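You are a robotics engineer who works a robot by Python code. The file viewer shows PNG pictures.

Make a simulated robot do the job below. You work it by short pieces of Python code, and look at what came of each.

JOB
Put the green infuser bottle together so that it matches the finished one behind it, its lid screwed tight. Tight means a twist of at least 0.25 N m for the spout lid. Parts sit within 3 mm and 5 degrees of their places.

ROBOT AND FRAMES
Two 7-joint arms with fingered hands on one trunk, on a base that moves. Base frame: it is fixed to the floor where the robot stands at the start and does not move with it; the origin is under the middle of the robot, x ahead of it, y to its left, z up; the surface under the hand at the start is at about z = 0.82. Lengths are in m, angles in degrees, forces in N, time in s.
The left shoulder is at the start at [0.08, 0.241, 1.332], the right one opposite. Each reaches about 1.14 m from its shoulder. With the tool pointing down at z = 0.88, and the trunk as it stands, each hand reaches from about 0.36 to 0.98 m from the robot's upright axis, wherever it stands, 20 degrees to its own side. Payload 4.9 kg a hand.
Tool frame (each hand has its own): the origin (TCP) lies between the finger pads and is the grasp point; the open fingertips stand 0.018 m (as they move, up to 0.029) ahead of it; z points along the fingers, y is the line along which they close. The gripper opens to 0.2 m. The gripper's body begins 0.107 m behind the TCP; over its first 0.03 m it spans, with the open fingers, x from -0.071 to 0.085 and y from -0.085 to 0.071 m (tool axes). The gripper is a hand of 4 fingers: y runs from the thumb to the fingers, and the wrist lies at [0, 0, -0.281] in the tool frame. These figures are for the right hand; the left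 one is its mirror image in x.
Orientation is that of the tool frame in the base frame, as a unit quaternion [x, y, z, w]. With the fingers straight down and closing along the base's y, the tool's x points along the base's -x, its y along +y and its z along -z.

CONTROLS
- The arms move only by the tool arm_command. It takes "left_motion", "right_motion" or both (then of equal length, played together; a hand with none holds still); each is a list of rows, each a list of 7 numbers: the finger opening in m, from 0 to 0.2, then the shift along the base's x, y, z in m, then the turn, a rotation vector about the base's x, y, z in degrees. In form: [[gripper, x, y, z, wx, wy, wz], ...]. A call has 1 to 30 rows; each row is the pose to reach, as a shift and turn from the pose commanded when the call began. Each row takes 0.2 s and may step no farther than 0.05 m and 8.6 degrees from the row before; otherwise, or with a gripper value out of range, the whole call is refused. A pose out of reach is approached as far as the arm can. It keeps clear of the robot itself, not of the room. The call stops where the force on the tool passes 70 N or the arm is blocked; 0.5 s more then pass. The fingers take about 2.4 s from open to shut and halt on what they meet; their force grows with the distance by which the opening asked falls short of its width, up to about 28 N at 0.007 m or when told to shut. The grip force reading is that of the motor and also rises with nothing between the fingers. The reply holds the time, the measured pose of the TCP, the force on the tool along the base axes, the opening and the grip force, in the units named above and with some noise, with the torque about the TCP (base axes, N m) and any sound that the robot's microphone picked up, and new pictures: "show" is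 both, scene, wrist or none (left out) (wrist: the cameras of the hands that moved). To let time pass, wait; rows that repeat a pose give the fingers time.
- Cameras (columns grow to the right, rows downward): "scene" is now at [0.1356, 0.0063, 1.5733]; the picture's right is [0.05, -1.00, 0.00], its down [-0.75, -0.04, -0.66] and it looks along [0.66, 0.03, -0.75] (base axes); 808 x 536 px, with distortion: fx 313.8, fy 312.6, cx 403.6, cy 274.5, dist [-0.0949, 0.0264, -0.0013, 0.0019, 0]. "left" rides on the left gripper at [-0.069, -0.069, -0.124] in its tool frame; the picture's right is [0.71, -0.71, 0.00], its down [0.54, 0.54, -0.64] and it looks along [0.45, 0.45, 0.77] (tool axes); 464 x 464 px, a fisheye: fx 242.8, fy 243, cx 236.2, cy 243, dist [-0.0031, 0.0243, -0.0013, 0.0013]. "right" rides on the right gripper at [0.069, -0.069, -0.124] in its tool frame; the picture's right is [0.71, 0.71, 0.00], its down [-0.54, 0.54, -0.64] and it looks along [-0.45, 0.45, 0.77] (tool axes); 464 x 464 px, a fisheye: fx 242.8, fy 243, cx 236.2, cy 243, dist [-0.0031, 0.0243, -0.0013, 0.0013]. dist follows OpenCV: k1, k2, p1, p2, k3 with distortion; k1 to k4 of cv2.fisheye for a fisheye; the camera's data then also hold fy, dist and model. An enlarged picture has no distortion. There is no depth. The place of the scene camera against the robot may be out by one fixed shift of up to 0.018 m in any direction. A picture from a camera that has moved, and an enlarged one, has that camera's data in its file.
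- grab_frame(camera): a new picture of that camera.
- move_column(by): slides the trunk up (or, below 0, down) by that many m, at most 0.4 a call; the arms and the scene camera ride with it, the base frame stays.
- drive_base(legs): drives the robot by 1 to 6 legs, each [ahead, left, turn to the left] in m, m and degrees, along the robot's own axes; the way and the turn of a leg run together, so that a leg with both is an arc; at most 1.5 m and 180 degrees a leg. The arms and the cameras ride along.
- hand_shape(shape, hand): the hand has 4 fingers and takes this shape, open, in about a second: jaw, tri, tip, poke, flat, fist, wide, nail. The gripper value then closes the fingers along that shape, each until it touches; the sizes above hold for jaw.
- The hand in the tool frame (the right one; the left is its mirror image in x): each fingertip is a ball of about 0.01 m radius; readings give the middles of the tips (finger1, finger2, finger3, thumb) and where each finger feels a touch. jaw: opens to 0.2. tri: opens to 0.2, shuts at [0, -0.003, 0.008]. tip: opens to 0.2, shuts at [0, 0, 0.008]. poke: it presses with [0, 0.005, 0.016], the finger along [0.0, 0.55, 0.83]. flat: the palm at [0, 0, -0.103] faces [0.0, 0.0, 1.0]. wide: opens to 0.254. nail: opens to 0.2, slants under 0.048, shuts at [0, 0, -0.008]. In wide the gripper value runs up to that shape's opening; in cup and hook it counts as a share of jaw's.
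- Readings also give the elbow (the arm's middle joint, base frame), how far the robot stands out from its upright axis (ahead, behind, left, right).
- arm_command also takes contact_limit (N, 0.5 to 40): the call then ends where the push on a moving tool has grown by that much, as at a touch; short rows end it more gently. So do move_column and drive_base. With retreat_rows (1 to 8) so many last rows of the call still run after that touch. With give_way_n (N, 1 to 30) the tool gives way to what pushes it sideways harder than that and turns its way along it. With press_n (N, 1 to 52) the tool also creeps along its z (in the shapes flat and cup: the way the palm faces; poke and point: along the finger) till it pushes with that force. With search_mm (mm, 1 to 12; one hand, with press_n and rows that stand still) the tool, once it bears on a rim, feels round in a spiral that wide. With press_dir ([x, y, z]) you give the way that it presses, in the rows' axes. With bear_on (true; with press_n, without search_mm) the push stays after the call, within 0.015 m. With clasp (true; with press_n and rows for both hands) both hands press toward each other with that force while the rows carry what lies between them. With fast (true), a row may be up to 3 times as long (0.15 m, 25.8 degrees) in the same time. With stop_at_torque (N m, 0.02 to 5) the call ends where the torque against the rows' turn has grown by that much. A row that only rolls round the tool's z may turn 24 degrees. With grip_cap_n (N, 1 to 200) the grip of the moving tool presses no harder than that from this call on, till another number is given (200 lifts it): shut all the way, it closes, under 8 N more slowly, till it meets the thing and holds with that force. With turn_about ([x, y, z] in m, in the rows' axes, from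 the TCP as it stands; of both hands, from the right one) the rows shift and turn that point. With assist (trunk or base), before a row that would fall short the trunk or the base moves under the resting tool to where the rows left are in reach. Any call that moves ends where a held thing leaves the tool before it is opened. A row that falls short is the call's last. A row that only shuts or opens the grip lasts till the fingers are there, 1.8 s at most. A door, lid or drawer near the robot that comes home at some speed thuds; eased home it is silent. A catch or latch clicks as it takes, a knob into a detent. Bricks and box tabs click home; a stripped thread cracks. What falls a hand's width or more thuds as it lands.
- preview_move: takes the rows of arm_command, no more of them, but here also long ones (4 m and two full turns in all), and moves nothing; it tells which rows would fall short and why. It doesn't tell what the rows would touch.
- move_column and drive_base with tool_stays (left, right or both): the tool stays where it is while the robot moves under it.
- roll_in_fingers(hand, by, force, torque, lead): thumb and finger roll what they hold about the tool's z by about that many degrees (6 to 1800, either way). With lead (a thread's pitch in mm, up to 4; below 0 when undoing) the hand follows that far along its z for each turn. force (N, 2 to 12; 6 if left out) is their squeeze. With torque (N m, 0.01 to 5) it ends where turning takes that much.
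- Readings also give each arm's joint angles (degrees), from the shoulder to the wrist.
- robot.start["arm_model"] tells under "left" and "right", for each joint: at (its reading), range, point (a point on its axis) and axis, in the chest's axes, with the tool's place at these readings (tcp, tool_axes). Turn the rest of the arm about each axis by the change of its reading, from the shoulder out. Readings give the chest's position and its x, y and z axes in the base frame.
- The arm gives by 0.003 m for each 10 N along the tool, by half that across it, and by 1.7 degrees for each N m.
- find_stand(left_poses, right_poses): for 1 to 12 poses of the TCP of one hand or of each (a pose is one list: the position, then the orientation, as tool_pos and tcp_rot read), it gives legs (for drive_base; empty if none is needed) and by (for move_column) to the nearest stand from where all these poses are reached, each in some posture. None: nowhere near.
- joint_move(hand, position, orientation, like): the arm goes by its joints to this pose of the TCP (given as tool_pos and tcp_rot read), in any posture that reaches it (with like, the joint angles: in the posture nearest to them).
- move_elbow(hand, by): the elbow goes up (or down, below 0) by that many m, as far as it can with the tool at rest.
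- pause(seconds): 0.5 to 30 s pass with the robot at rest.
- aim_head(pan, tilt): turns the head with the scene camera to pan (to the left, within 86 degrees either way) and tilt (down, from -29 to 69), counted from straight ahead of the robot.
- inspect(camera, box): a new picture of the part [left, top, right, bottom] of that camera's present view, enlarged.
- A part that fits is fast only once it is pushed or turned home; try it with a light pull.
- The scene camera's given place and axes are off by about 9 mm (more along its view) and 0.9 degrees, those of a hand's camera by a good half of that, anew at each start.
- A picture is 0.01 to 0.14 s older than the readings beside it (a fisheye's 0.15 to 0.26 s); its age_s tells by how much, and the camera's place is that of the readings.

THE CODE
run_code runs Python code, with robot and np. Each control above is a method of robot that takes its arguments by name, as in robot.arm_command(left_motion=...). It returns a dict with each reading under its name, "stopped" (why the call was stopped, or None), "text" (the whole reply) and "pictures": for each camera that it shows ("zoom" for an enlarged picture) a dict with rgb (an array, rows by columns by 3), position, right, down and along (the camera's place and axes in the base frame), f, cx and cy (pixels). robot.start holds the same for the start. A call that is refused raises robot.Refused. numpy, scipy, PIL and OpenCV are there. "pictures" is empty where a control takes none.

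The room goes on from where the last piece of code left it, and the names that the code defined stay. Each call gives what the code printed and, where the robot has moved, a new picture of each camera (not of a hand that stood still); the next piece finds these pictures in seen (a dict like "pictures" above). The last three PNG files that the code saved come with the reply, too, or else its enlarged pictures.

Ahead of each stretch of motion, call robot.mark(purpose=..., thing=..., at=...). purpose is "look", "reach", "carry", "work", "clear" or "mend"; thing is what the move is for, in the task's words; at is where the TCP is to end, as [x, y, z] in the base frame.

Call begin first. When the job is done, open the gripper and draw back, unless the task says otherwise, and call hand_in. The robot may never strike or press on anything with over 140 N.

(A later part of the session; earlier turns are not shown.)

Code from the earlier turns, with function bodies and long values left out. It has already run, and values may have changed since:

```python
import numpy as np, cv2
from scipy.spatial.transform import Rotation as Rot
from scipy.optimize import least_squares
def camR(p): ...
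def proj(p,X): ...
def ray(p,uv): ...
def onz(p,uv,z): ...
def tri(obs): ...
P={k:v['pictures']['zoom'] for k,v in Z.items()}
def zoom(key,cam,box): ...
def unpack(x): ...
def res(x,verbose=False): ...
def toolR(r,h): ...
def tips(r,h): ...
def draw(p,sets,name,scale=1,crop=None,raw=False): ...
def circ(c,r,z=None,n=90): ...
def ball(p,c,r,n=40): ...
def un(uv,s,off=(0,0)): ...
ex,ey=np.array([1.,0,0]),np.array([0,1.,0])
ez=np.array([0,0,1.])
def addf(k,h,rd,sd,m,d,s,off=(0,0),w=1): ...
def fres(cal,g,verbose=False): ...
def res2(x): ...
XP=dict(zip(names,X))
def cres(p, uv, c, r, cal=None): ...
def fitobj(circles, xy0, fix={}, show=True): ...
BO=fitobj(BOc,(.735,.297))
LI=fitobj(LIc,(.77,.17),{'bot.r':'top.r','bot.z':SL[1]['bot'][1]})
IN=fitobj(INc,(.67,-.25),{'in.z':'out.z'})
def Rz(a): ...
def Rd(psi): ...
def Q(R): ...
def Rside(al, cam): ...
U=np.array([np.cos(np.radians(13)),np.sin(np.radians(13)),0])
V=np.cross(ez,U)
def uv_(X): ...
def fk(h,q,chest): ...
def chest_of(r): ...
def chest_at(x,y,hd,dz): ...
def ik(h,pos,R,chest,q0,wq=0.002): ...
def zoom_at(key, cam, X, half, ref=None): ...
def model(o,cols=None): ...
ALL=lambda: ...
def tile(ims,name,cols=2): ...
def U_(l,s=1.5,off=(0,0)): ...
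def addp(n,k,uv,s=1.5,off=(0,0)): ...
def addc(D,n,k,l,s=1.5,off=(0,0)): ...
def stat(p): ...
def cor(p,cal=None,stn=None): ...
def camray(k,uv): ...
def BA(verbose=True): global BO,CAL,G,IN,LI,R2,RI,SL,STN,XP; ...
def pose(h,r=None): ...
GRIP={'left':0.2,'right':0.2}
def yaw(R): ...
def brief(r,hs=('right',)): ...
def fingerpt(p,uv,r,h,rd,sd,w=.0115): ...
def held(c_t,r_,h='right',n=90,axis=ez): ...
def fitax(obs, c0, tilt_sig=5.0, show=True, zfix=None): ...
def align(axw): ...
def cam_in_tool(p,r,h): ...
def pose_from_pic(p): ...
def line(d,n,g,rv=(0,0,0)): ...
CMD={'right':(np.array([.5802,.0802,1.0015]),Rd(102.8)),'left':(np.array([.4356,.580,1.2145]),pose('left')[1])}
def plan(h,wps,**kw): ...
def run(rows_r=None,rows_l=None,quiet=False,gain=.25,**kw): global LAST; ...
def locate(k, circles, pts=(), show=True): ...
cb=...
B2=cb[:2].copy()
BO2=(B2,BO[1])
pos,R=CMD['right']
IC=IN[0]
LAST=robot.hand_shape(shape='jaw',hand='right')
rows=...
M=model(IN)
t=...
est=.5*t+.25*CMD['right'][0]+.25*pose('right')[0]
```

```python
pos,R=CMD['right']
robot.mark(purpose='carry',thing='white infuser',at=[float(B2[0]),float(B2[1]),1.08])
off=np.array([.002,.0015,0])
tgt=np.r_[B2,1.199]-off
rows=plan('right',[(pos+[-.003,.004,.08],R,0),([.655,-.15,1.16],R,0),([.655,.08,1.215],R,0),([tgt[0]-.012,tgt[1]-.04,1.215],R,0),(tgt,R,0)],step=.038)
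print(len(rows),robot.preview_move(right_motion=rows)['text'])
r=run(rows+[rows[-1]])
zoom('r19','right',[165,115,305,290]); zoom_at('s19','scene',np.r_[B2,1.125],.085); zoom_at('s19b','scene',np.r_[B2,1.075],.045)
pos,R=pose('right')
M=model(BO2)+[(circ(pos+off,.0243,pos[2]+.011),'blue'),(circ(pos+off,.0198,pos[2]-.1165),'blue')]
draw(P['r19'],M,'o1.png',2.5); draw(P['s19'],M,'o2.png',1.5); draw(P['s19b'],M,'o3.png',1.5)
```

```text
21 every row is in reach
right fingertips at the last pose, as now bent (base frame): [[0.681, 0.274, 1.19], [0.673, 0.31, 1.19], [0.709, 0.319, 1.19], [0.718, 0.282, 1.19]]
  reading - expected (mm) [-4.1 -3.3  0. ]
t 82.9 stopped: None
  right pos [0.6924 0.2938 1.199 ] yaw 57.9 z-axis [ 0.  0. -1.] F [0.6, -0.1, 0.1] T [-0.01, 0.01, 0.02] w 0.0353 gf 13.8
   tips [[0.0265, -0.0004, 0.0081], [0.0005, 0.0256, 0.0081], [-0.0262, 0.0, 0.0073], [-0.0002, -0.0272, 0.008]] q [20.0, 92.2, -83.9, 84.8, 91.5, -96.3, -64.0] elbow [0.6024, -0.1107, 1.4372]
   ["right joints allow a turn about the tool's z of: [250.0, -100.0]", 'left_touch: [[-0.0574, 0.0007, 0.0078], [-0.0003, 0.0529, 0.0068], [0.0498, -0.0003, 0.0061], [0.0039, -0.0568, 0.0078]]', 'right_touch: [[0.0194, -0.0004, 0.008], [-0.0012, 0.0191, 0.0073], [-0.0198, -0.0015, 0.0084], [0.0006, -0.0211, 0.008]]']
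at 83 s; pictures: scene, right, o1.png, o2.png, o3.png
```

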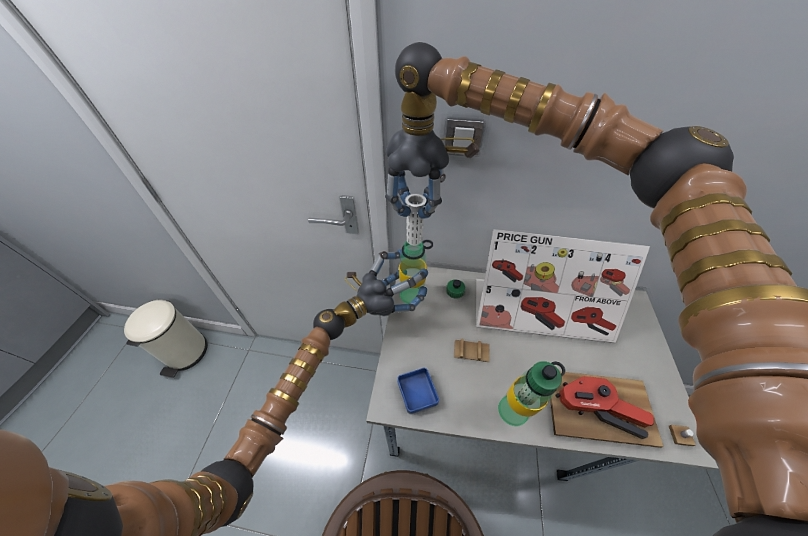

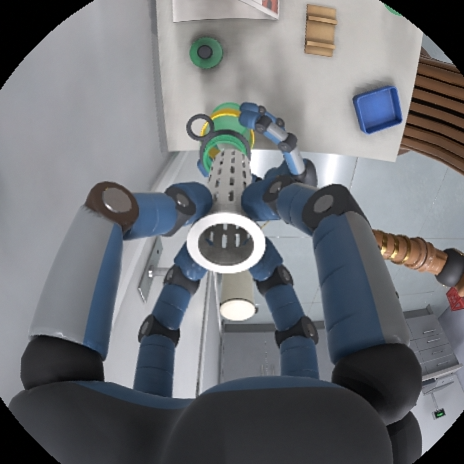

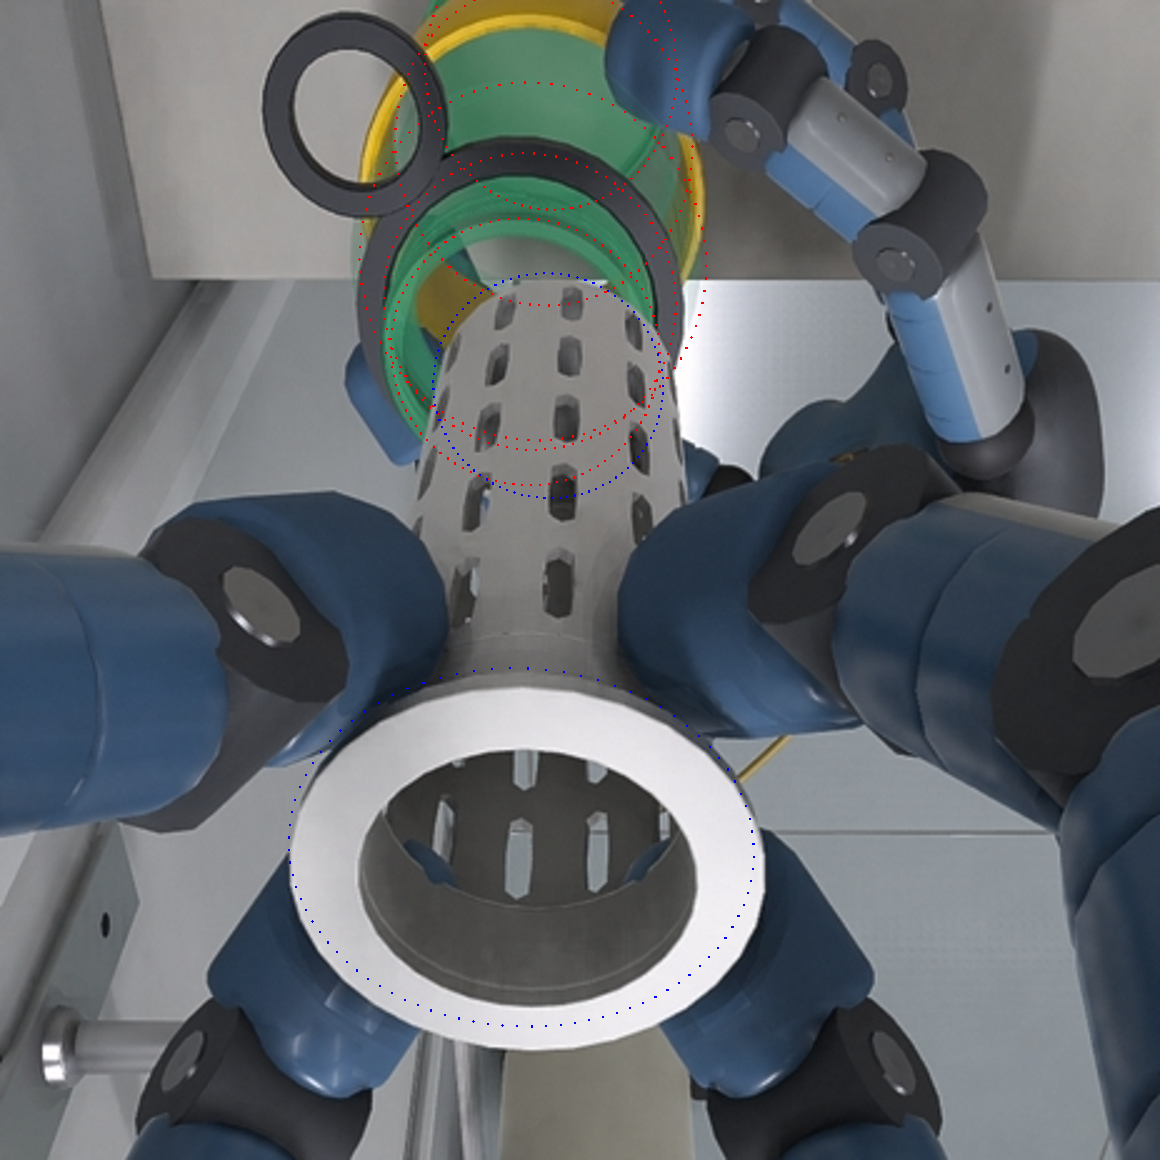

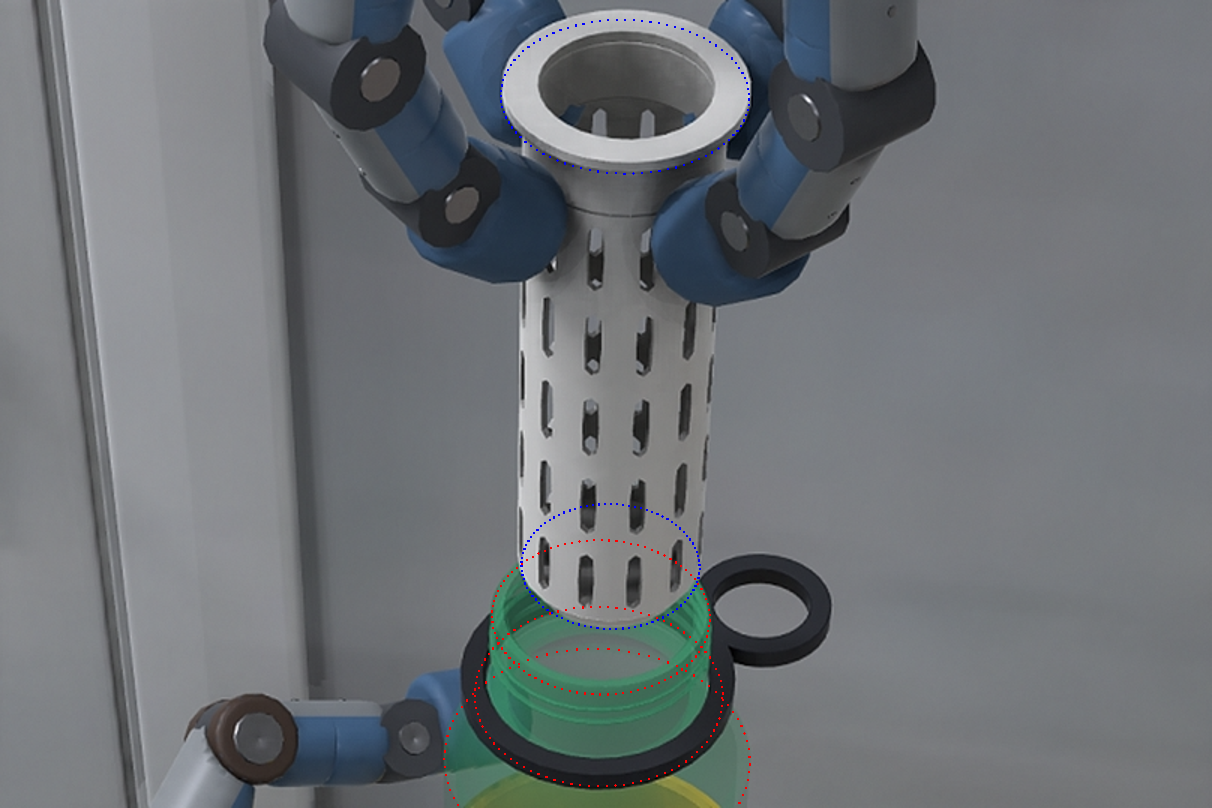

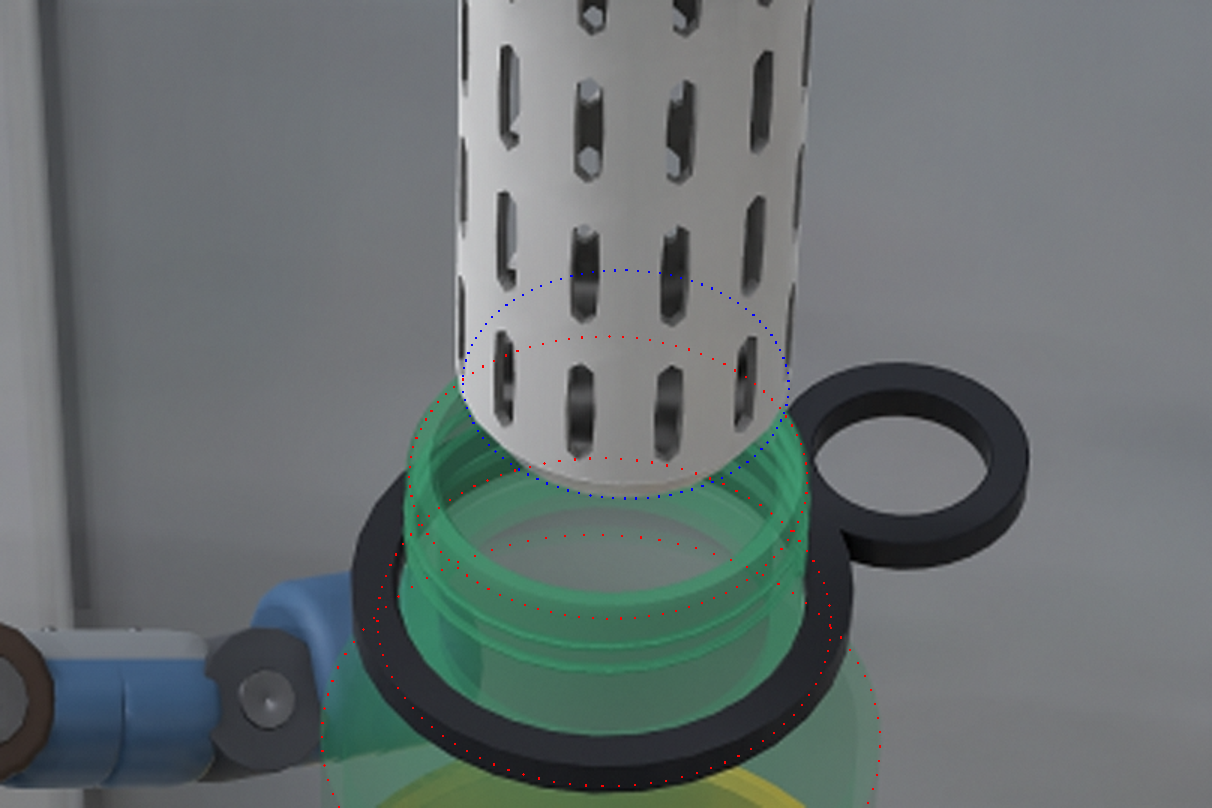

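```python
def fitax2(obs,sil,c0,tilt_sig=5.,rfree=True):
    pre=[(cor(P[k])['position'],ray(cor(P[k]),uv),r_,dz) for k,uv,r_,dz in obs]; ps=[(cor(P[k])['position'],ray(cor(P[k]),uv),r_) for k,uv,r_ in sil]
    def f(x,rep=None):
        R=Rot.from_rotvec(np.radians([x[3],x[4],0])).as_matrix(); c=x[:3]/1000; out=[x[3:5]/tilt_sig,[x[5]/.5]]
        for o,d,r_,dz in pre:
            o=R.T@(o-c); d=d@R; Xp=o+d*((dz-o[2])/d[:,2])[:,None]; nn=np.linalg.norm(Xp[:,:2],axis=1); u=Xp[:,:2]/nn[:,None]
            e=(nn-r_)*np.abs(d[:,2])/np.hypot(d[:,2],(d[:,:2]*u).sum(1)); out.append(e/.0003)
            if rep is not None: rep.append(np.round(e*1000,1))
        for o,d,r_ in ps:
            o=R.T@(o-c); d=d@R; e=np.abs(o[0]*d[:,1]-o[1]*d[:,0])/np.hypot(d[:,0],d[:,1])-r_-x[5]/1000; out.append(e/.0003)
            if rep is not None: rep.append(np.round(e*1000,1))
        return np.concatenate(out)
    s=least_squares(f,np.r_[np.array(c0)*1000,0,0,0],loss='soft_l1'); rep=[]; f(s.x,rep)
    ax=Rot.from_rotvec(np.radians([s.x[3],s.x[4],0])).apply(ez); c=s.x[:3]/1000
    print('centre',c,'axis',ax,'tilt %.2f'%np.degrees(np.arccos(ax[2])),'dr %.2f'%s.x[5],[list(map(float,e)) for e in rep]); return c,ax
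c,ax=fitax2([('r19',U_([(290,865),(765,875),(525,687),(535,1049)],2.5),.0243,0),('r19',U_([(359,875),(697,880),(527,750),(530,1005)],2.5),.0172,0),('r19',U_([(550,281)],2.5),.0198,-.1275),
  ('s19',U_([(502,85),(750,85),(627,9),(625,162)]),.0243,0),('s19',U_([(539,85),(713,85),(627,31),(625,138)]),.0172,0)],
  [('s19b',U_([(456,360),(457,200),(459,20),(792,350),(801,200),(811,30)]),.02),('r19',U_([(432,400),(413,520),(668,365),(688,490)],2.5),.02)],pos+[0,0,.011])
cb,axb=fitax2([('r19',U_([(520,219),(383,350),(425,252),(615,252)],2.5),.0247,0),('r19',U_([(525,175),(384,300),(655,290)],2.5),.0264,-.0215),('r19',U_([(357,300),(684,305)],2.5),.032,-.0215),
  ('s19b',U_([(608,619),(405,475),(809,470),(470,575),(745,580)]),.0247,0),('s19b',U_([(605,735),(397,590)]),.0264,-.0215),('s19b',U_([(352,585),(853,590)]),.032,-.0215)],[],np.r_[B2,1.063],tilt_sig=.3)
bot=c-ax*.133; print('infuser bottom - neck (mm)',(bot-cb)*1000,'top - neck',(c-cb)*1000)
print('neck inner radius',np.linalg.norm(onz(cor(P['s19b']),U_([(608,591),(432,470),(783,470)]),cb[2])[:,:2]-cb[:2],axis=1),np.linalg.norm(onz(cor(P['r19']),U_([(520,237),(401,350)],2.5),cb[2])[:,:2]-cb[:2],axis=1))
```

```text
centre [0.6936 0.295  1.2135] axis [ 0.0039 -0.0021  1.    ] tilt 0.25 dr 0.19 [[0.2, -0.0, -0.0, 0.1], [0.3, 0.1, -0.0, 0.1], [0.1], [-0.2, -0.1, -0.1, 0.1], [-0.3, -0.2, -0.2, -0.1], [0.0, 0.1, 0.0, 0.1, 0.0, -0.0], [0.1, -0.9, -0.5, 0.5]]
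centre [0.6999 0.2992 1.0606] axis [-0.0026 -0.0027  1.    ] tilt 0.21 dr 0.00 [[-0.1, 0.1, 0.0, 1.4], [-0.1, 0.5, 0.3], [0.1, 0.0], [0.3, 0.6, 0.4, 0.0, 0.2], [-1.3, -0.1], [0.1, -0.3]]
infuser bottom - neck (mm) [-6.8307 -3.9821 19.8431] top - neck [ -6.3126  -4.2648 152.8418]
neck inner radius [0.0205 0.0219 0.0219] [0.0216 0.0215]
at 83 s; pictures: none, as the robot has not moved
```

```python
d=np.array([.0065,.0039,-.013])
r=run([[0.0,*(d*[.5,.5,.3]),0,0,0],[0.0,*(d*[.9,.9,.7]),0,0,0],[0.0,*d,0,0,0],[0.0,*d,0,0,0]],gain=0)
zoom('r20','right',[185,115,275,205]); zoom_at('s20','scene',np.r_[B2,1.075],.045)
c=c+d
M=[(circ(cb,.0247),'red'),(circ(cb,.0217),'red'),(circ(c-ax*.1275,.020),'blue')]
draw(P['r20'],M,'o1.png',2.5); draw(P['s20'],M,'o3.png',1.5)
```

```text
reading - expected (mm) [ 0.2 -1.8  0.2]
t 84.2 stopped: None
  right pos [0.7021 0.2984 1.1862] yaw 57.9 z-axis [-0.002 -0.001 -1.   ] F [0.0, -0.4, -1.3] T [0.02, 0.01, -0.02] w 0.0353 gf 14.1
   tips [[0.0265, -0.0004, 0.0081], [0.0005, 0.0256, 0.0081], [-0.0273, -0.0005, 0.0085], [-0.0002, -0.0272, 0.008]] q [19.3, 92.6, -86.1, 82.9, 91.9, -94.2, -65.3] elbow [0.6002, -0.1059, 1.4365]
   ["right joints allow a turn about the tool's z of: [240.0, -100.0]", 'left_touch: [[-0.0566, 0.0013, 0.0085], [-0.0008, 0.0531, 0.0072], [0.0501, 0.0001, 0.0068], [0.0048, -0.0567, 0.0086]]', 'right_touch: [[0.0201, -0.0005, 0.0073], [-0.0005, 0.0196, 0.0089], [-0.02, -0.0003, 0.0079], [0.0006, -0.0211, 0.0078]]']
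at 84 s; pictures: scene, right, o1.png, o3.png
```

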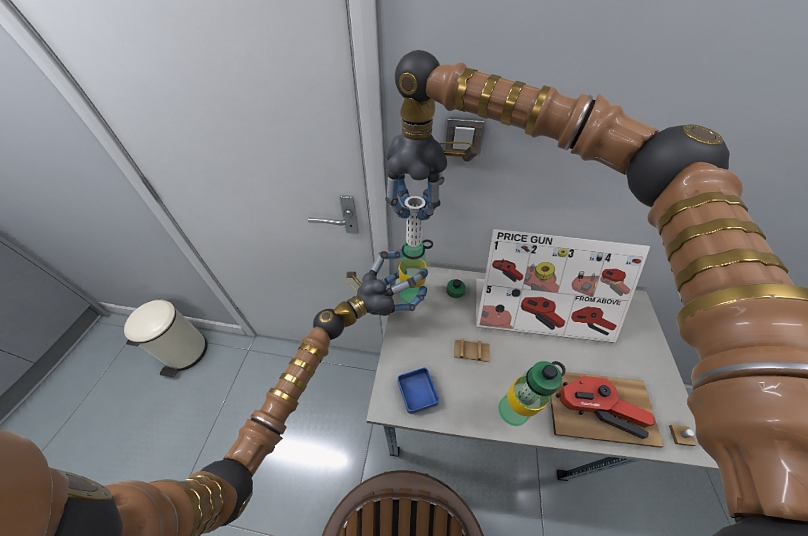

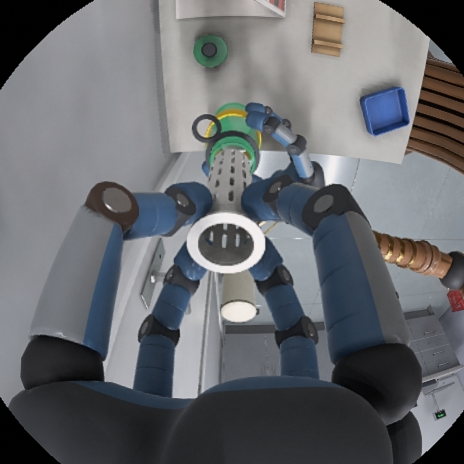

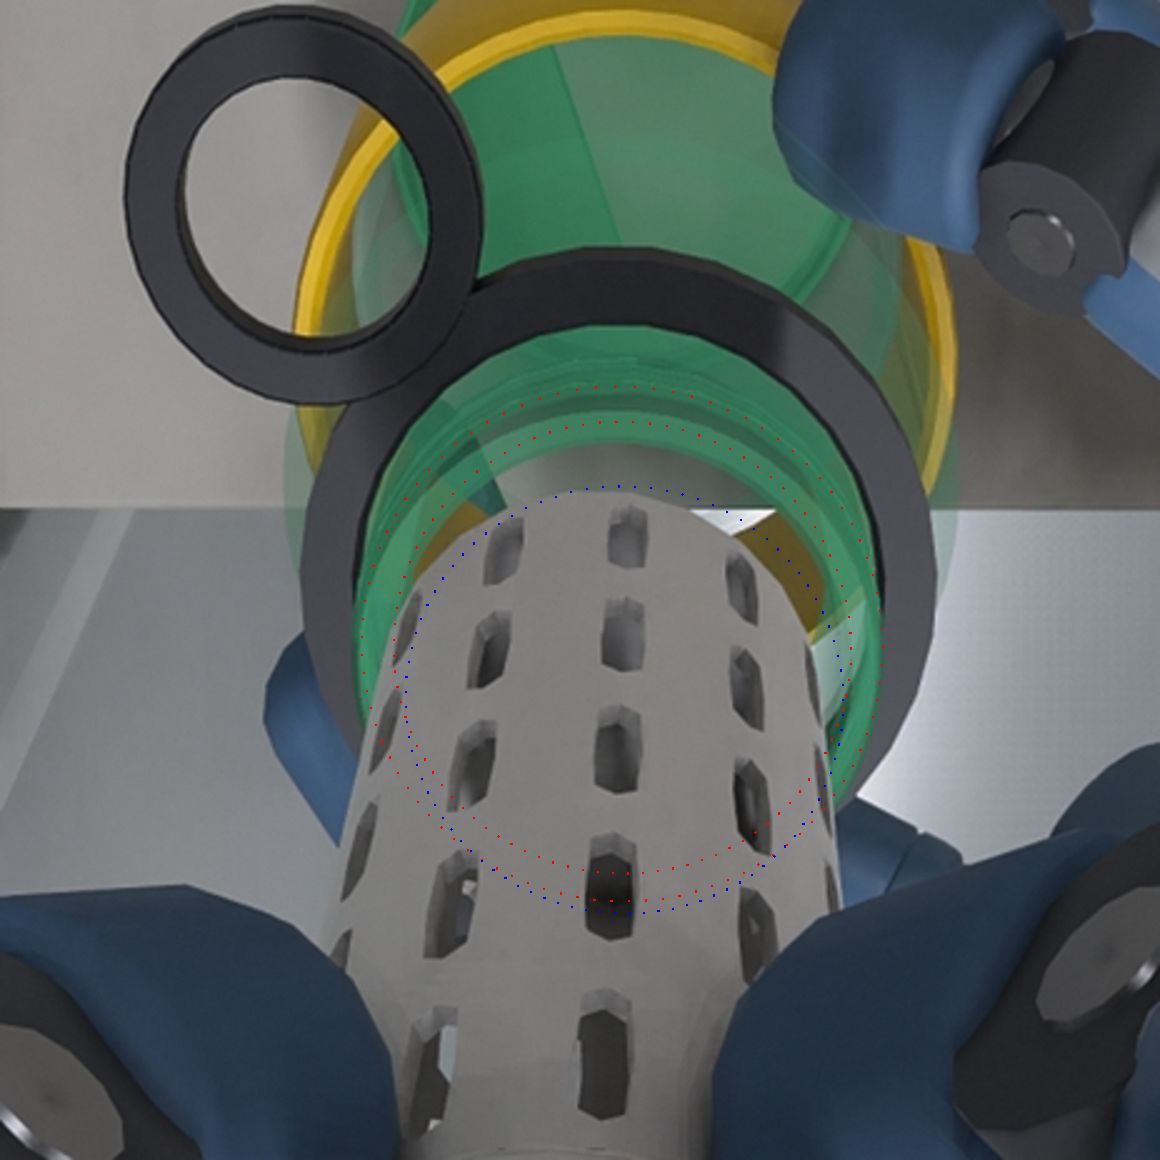

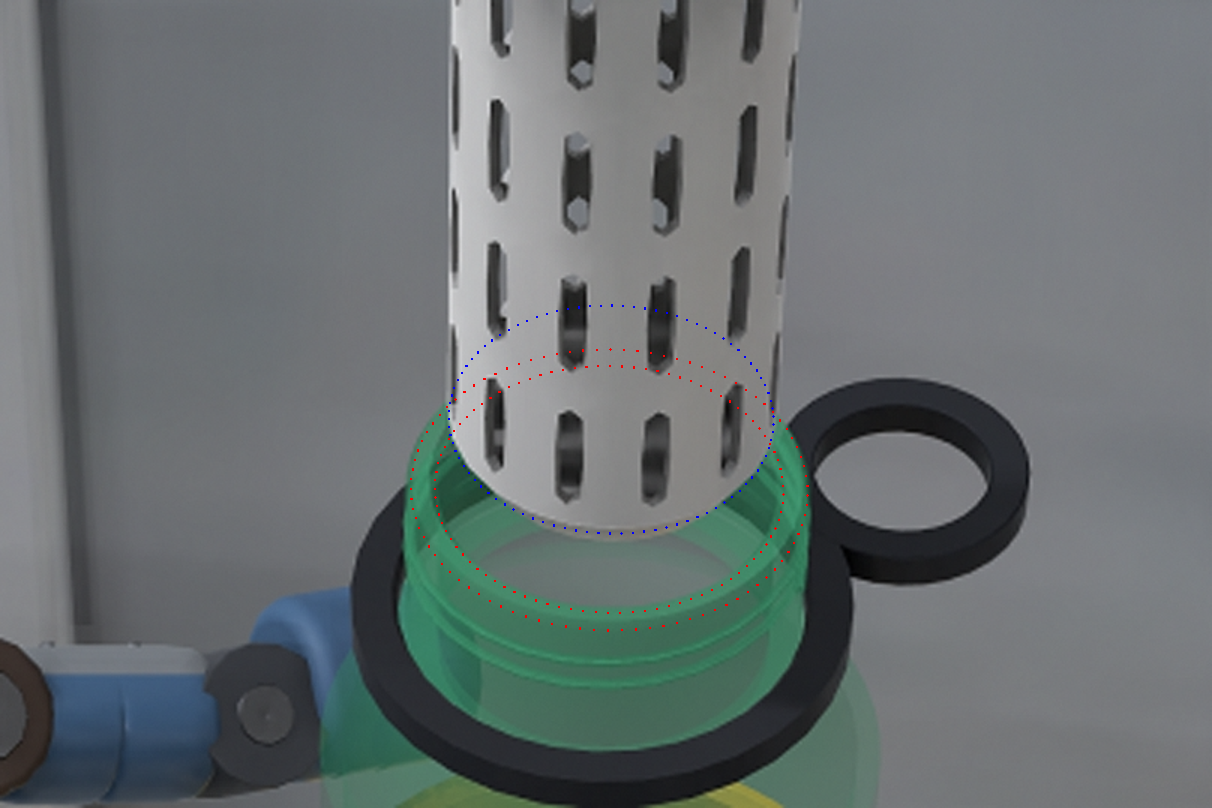

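```python
dd=-.0013*U+.0003*V
rows=[[0.0,dd[0]*.7,dd[1]*.7,-.002,0,0,0]]+[[0.0,dd[0],dd[1],-.002-.106*(i+1)/22,0,0,0] for i in range(22)]
r=run(rows,contact_limit=3)
zoom('r21','right',[160,130,300,290]); zoom_at('s21','scene',np.r_[B2,1.05],.075)
draw(P['r21'],model(BO2),'o1.png',2); draw(P['s21'],model(BO2),'o3.png',1.5)
```

```text
reading - expected (mm) [-1.5 -0.1  0.1]
t 89.3 stopped: None
  right pos [0.6991 0.3001 1.0781] yaw 57.9 z-axis [-0.001 -0.003 -1.   ] F [0.8, 0.1, 2.9] T [-0.08, 0.04, 0.0] w 0.0359 gf 14.0
   tips [[0.0265, -0.0004, 0.0081], [0.0005, 0.0256, 0.0081], [-0.027, -0.0003, 0.0075], [-0.0002, -0.0272, 0.008]] q [19.4, 84.8, -90.8, 83.1, 84.8, -88.6, -65.2] elbow [0.5986, -0.1096, 1.3773]
   ["right joints allow a turn about the tool's z of: [240.0, -100.0]", 'left_touch: [[-0.0565, 0.0009, 0.008], [-0.0012, 0.0535, 0.0068], [0.0504, -0.0006, 0.0058], [0.0044, -0.0575, 0.0083]]', 'right_touch: [[0.0204, -0.0001, 0.0095], [-0.0013, 0.0187, 0.0079], [-0.0204, -0.0011, 0.0079], [0.001, -0.0214, 0.0076]]']
at 89 s; pictures: scene, right, o1.png, o3.png
```

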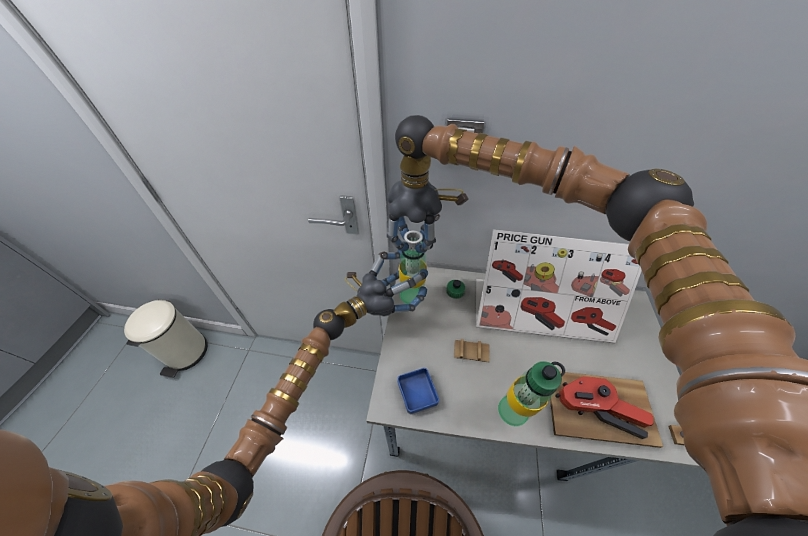

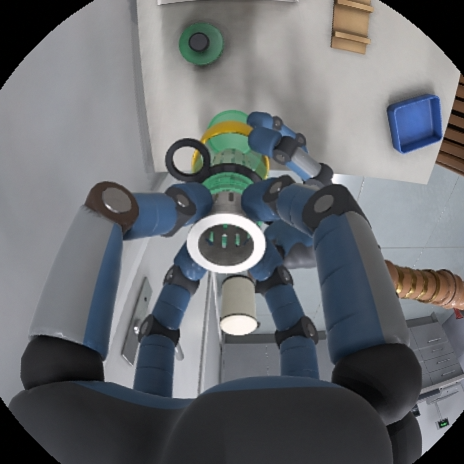

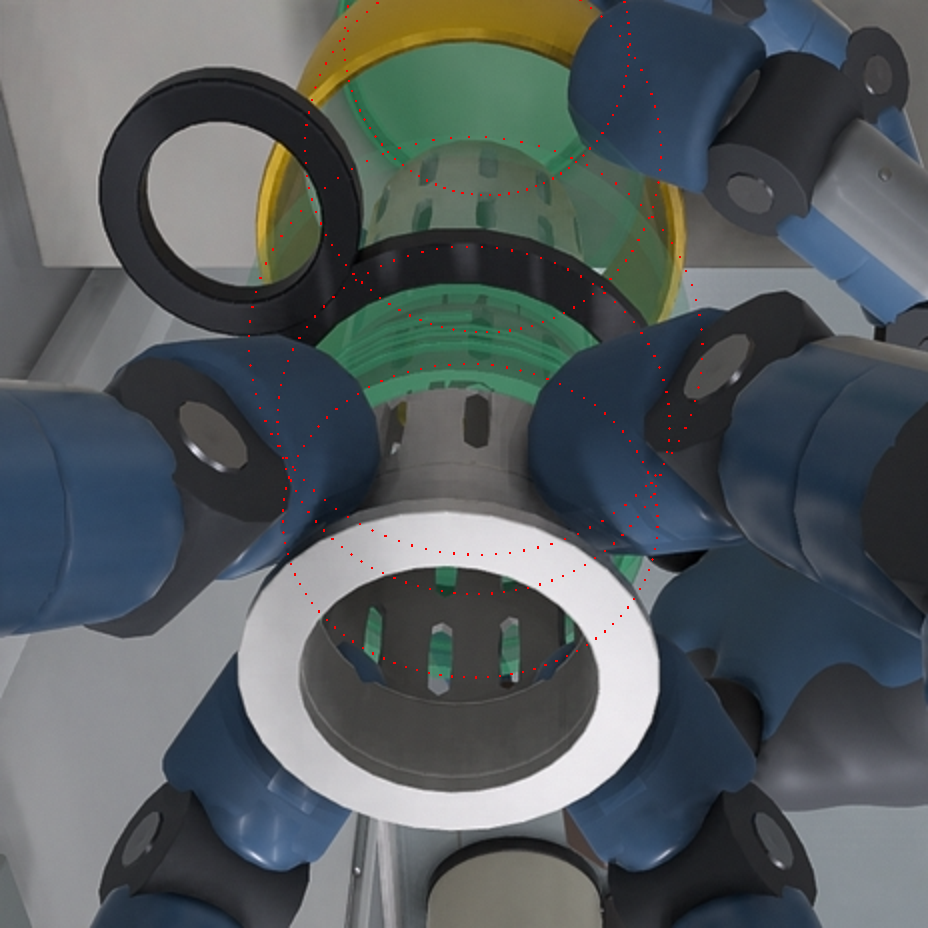

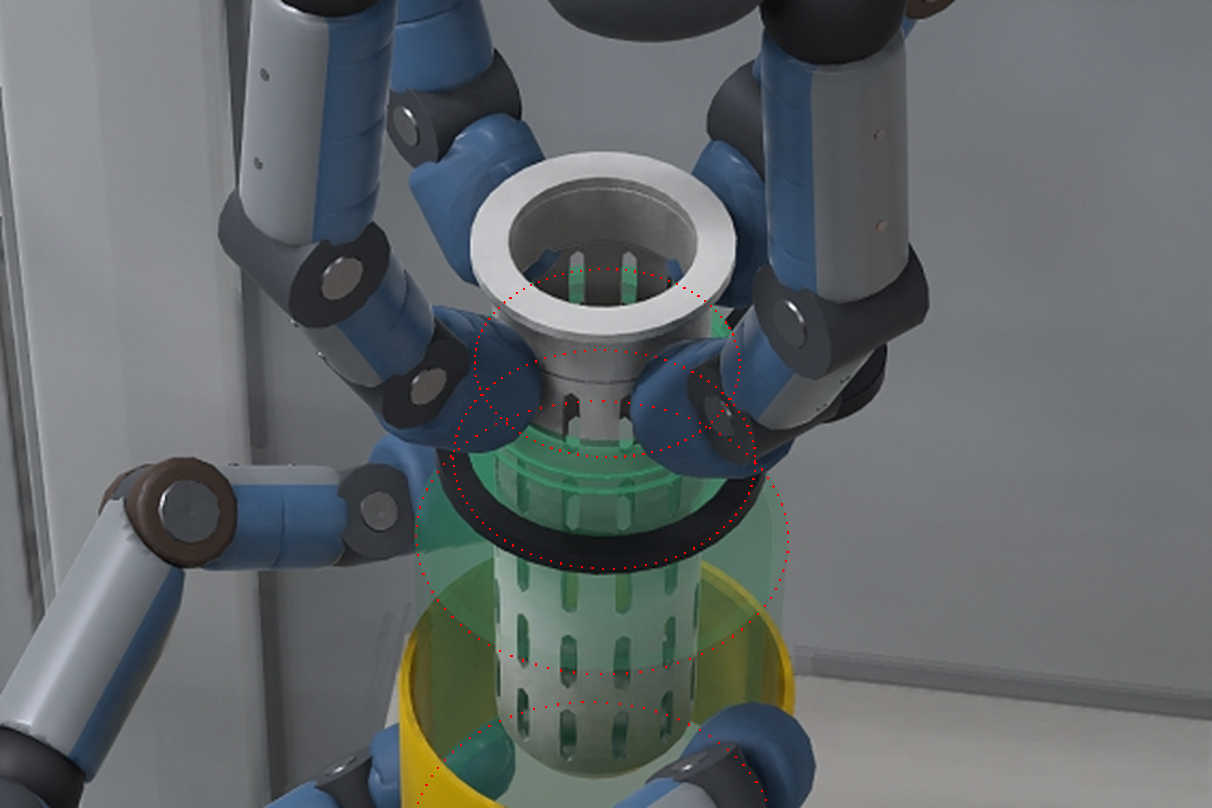

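```python
P['r21full']=dict(seen['right'],cam='right'); R_21=LAST
pos,R=CMD['right']
robot.mark(purpose='clear',thing='white infuser',at=[float(pos[0]),float(pos[1]),1.115])
rows=[[g,0,0,.0005,0,0,0] for g in (.040,.046,.052,.058,.066,.074)]+[[.076,0,0,z,0,0,0] for z in (.006,.018,.031,.037)]
r=run(rows)
zoom('r22','right',[165,125,295,255]); zoom_at('s22','scene',np.r_[B2,1.03],.075)
M=[(circ(B2,.0243,1.0655),'blue')]
draw(P['r22'],M,'o1.png',2); draw(P['s22'],M,'o3.png',1.5)
P['r22full']=dict(robot.grab_frame(camera='right')['pictures']['right'],cam='right'); R_22=LAST
```

```text
reading - expected (mm) [-0.  -2.8 -2.6]
t 93.1 stopped: None
  right pos [0.7002 0.2974 1.1124] yaw 57.8 z-axis [-0.002 -0.001 -1.   ] F [-0.3, -0.2, 0.2] T [0.01, 0.0, 0.02] w 0.0784 gf 0.0
   tips [[0.048, -0.0002, 0.0083], [0.0, 0.048, 0.0084], [-0.0477, -0.0002, 0.009], [0.0001, -0.048, 0.0083]] q [19.5, 87.4, -89.3, 83.4, 87.2, -90.4, -65.2] elbow [0.6001, -0.1068, 1.3946]
   ["right joints allow a turn about the tool's z of: [240.0, -100.0]", 'left_touch: [[-0.057, 0.0014, 0.0065], [-0.0008, 0.053, 0.0068], [0.0499, 0.0002, 0.0062], [0.0031, -0.0554, 0.008]]']
at 93 s; pictures: scene, right, o1.png, o3.png
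```

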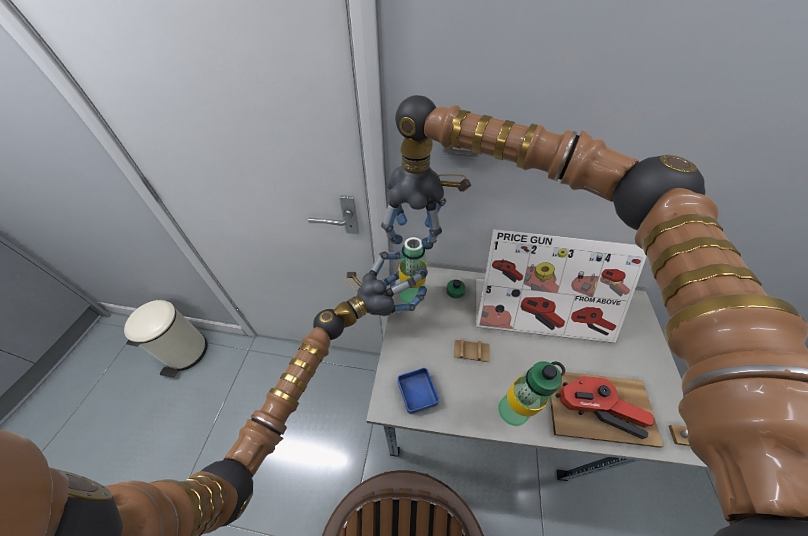

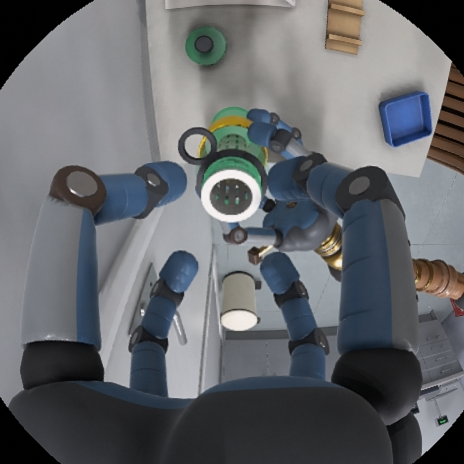

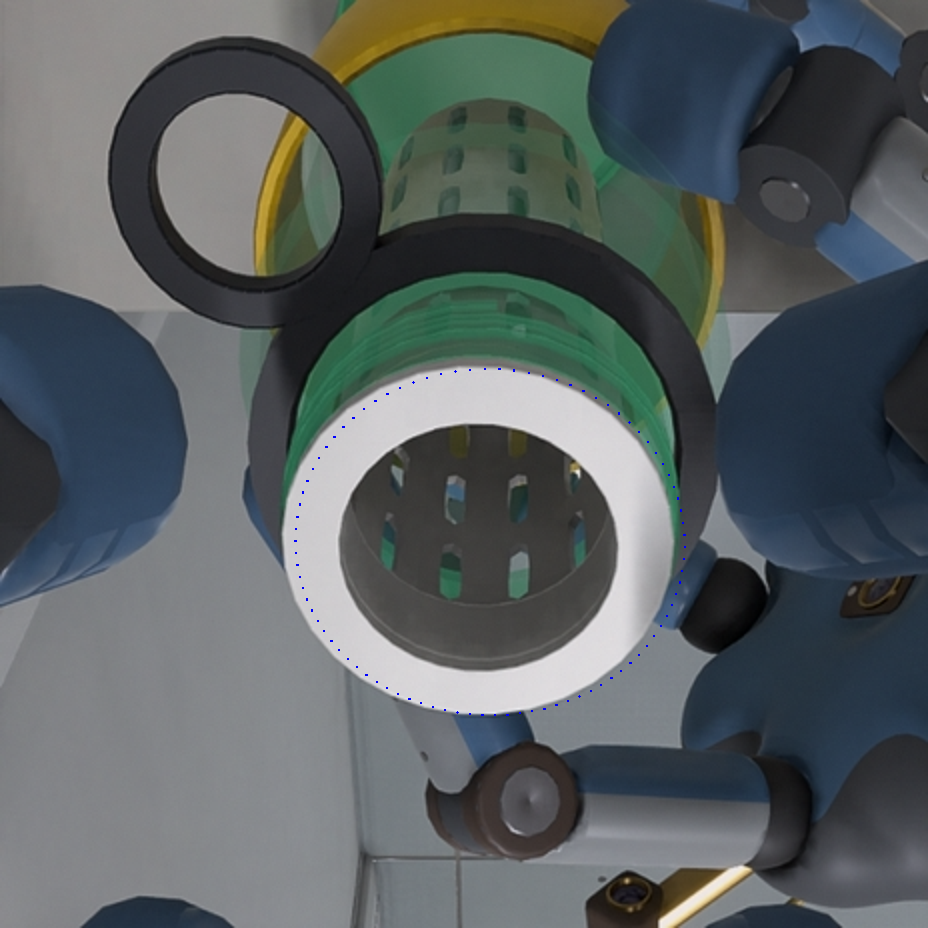

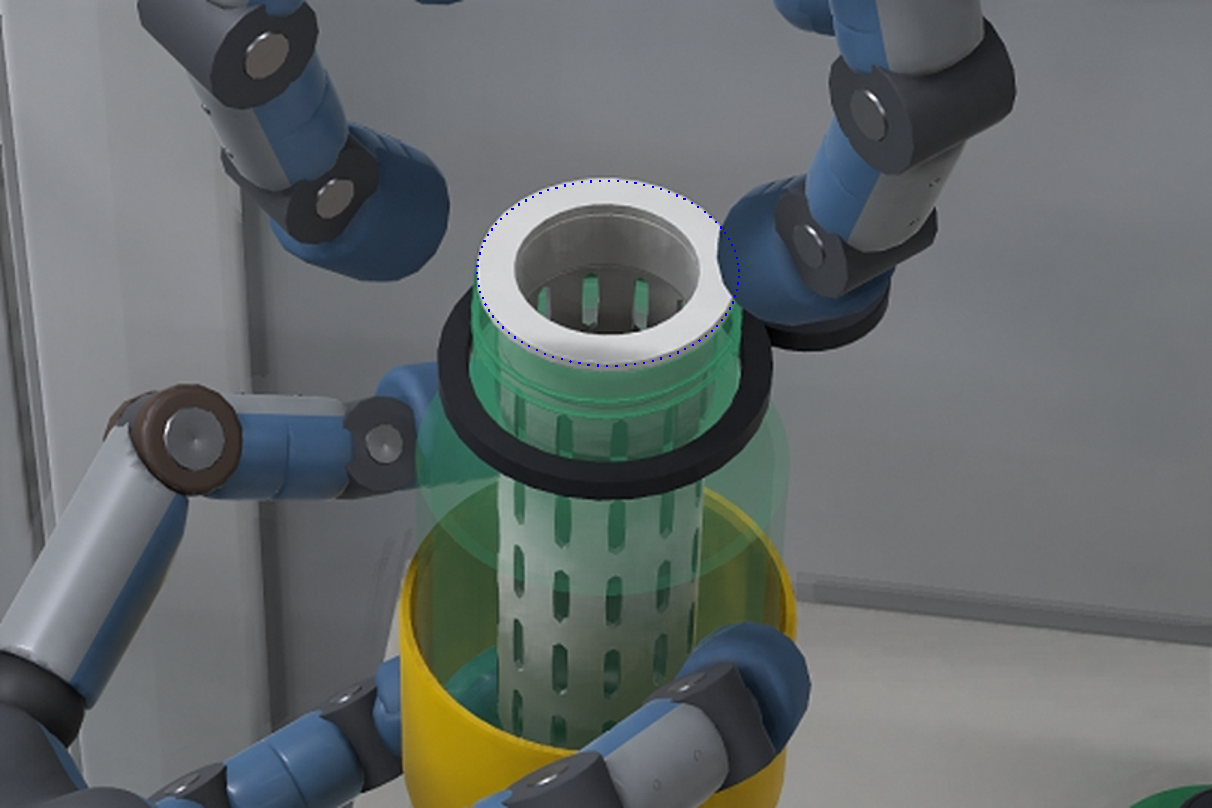

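```python
for k,rr,pts in [('r22full',R_22,[(81,186),(155,183),(359,185),(309,167)]),('r21full',R_21,[(116,203),(182,203),(323,204),(280,186)])]:
    print(k,'thumb mid',fingerpt(P[k],pts[0],rr,'right',-ey,ex),'dist',fingerpt(P[k],pts[1],rr,'right',-ey,ex),'f1 mid',fingerpt(P[k],pts[2],rr,'right',ex,-ey),'dist',fingerpt(P[k],pts[3],rr,'right',ex,-ey))
zoom('s23','scene',[375,150,480,260]); zoom('s23b','scene',[440,222,520,335])
loop=tri([(cor(P['r22']),U_([(247,190)],2)[0]),(cor(P['s17b']),U_([(695,225)],1.2)[0])]); print('loop',loop,uv_(loop[0]))
print('left tips',uv_(tips(LAST,'left')),tips(LAST,'left')[:,2],'bottle',uv_(B2),'lid',uv_(LI[0]),'board',uv_([XP['bBL'],XP['bTL']]))
q=cor(P['s23']); pos,R=pose('right')
draw(P['s23'],[(circ(pos,.069,pos[2]+z),'red') for z in (.103,.125,.145,.165)],'o1.png',1.6)
draw(P['s23b'],[(np.linspace(XP['bBL'],XP['bTL'],40),'red')]+model(LI),'o2.png',1.6)
```

```text
r22full thumb mid (np.float64(0.0808), np.float64(-0.0595)) dist (np.float64(0.0583), np.float64(-0.0281)) f1 mid (np.float64(0.0772), np.float64(-0.0549)) dist (np.float64(0.0654), np.float64(-0.0207))
r21full thumb mid (np.float64(0.0675), np.float64(-0.0528)) dist (np.float64(0.0418), np.float64(-0.0238)) f1 mid (np.float64(0.0644), np.float64(-0.0505)) dist (np.float64(0.0498), np.float64(-0.0164))
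loop (array([0.7356, 0.27  , 1.0415]), [0.6, 0.6]) [[0.7775 0.0976]]
left tips [[0.7784 0.1634]
 [0.7207 0.1006]
 [0.7218 0.1029]
 [0.7776 0.1617]] [0.8975 0.9016 0.9748 0.9813] bottle [[0.7477 0.1338]] lid [[ 0.7889 -0.0046]] board [[ 0.6592 -0.0734]
 [ 0.8079 -0.0738]]
at 93 s; pictures: o1.png, o2.png
```

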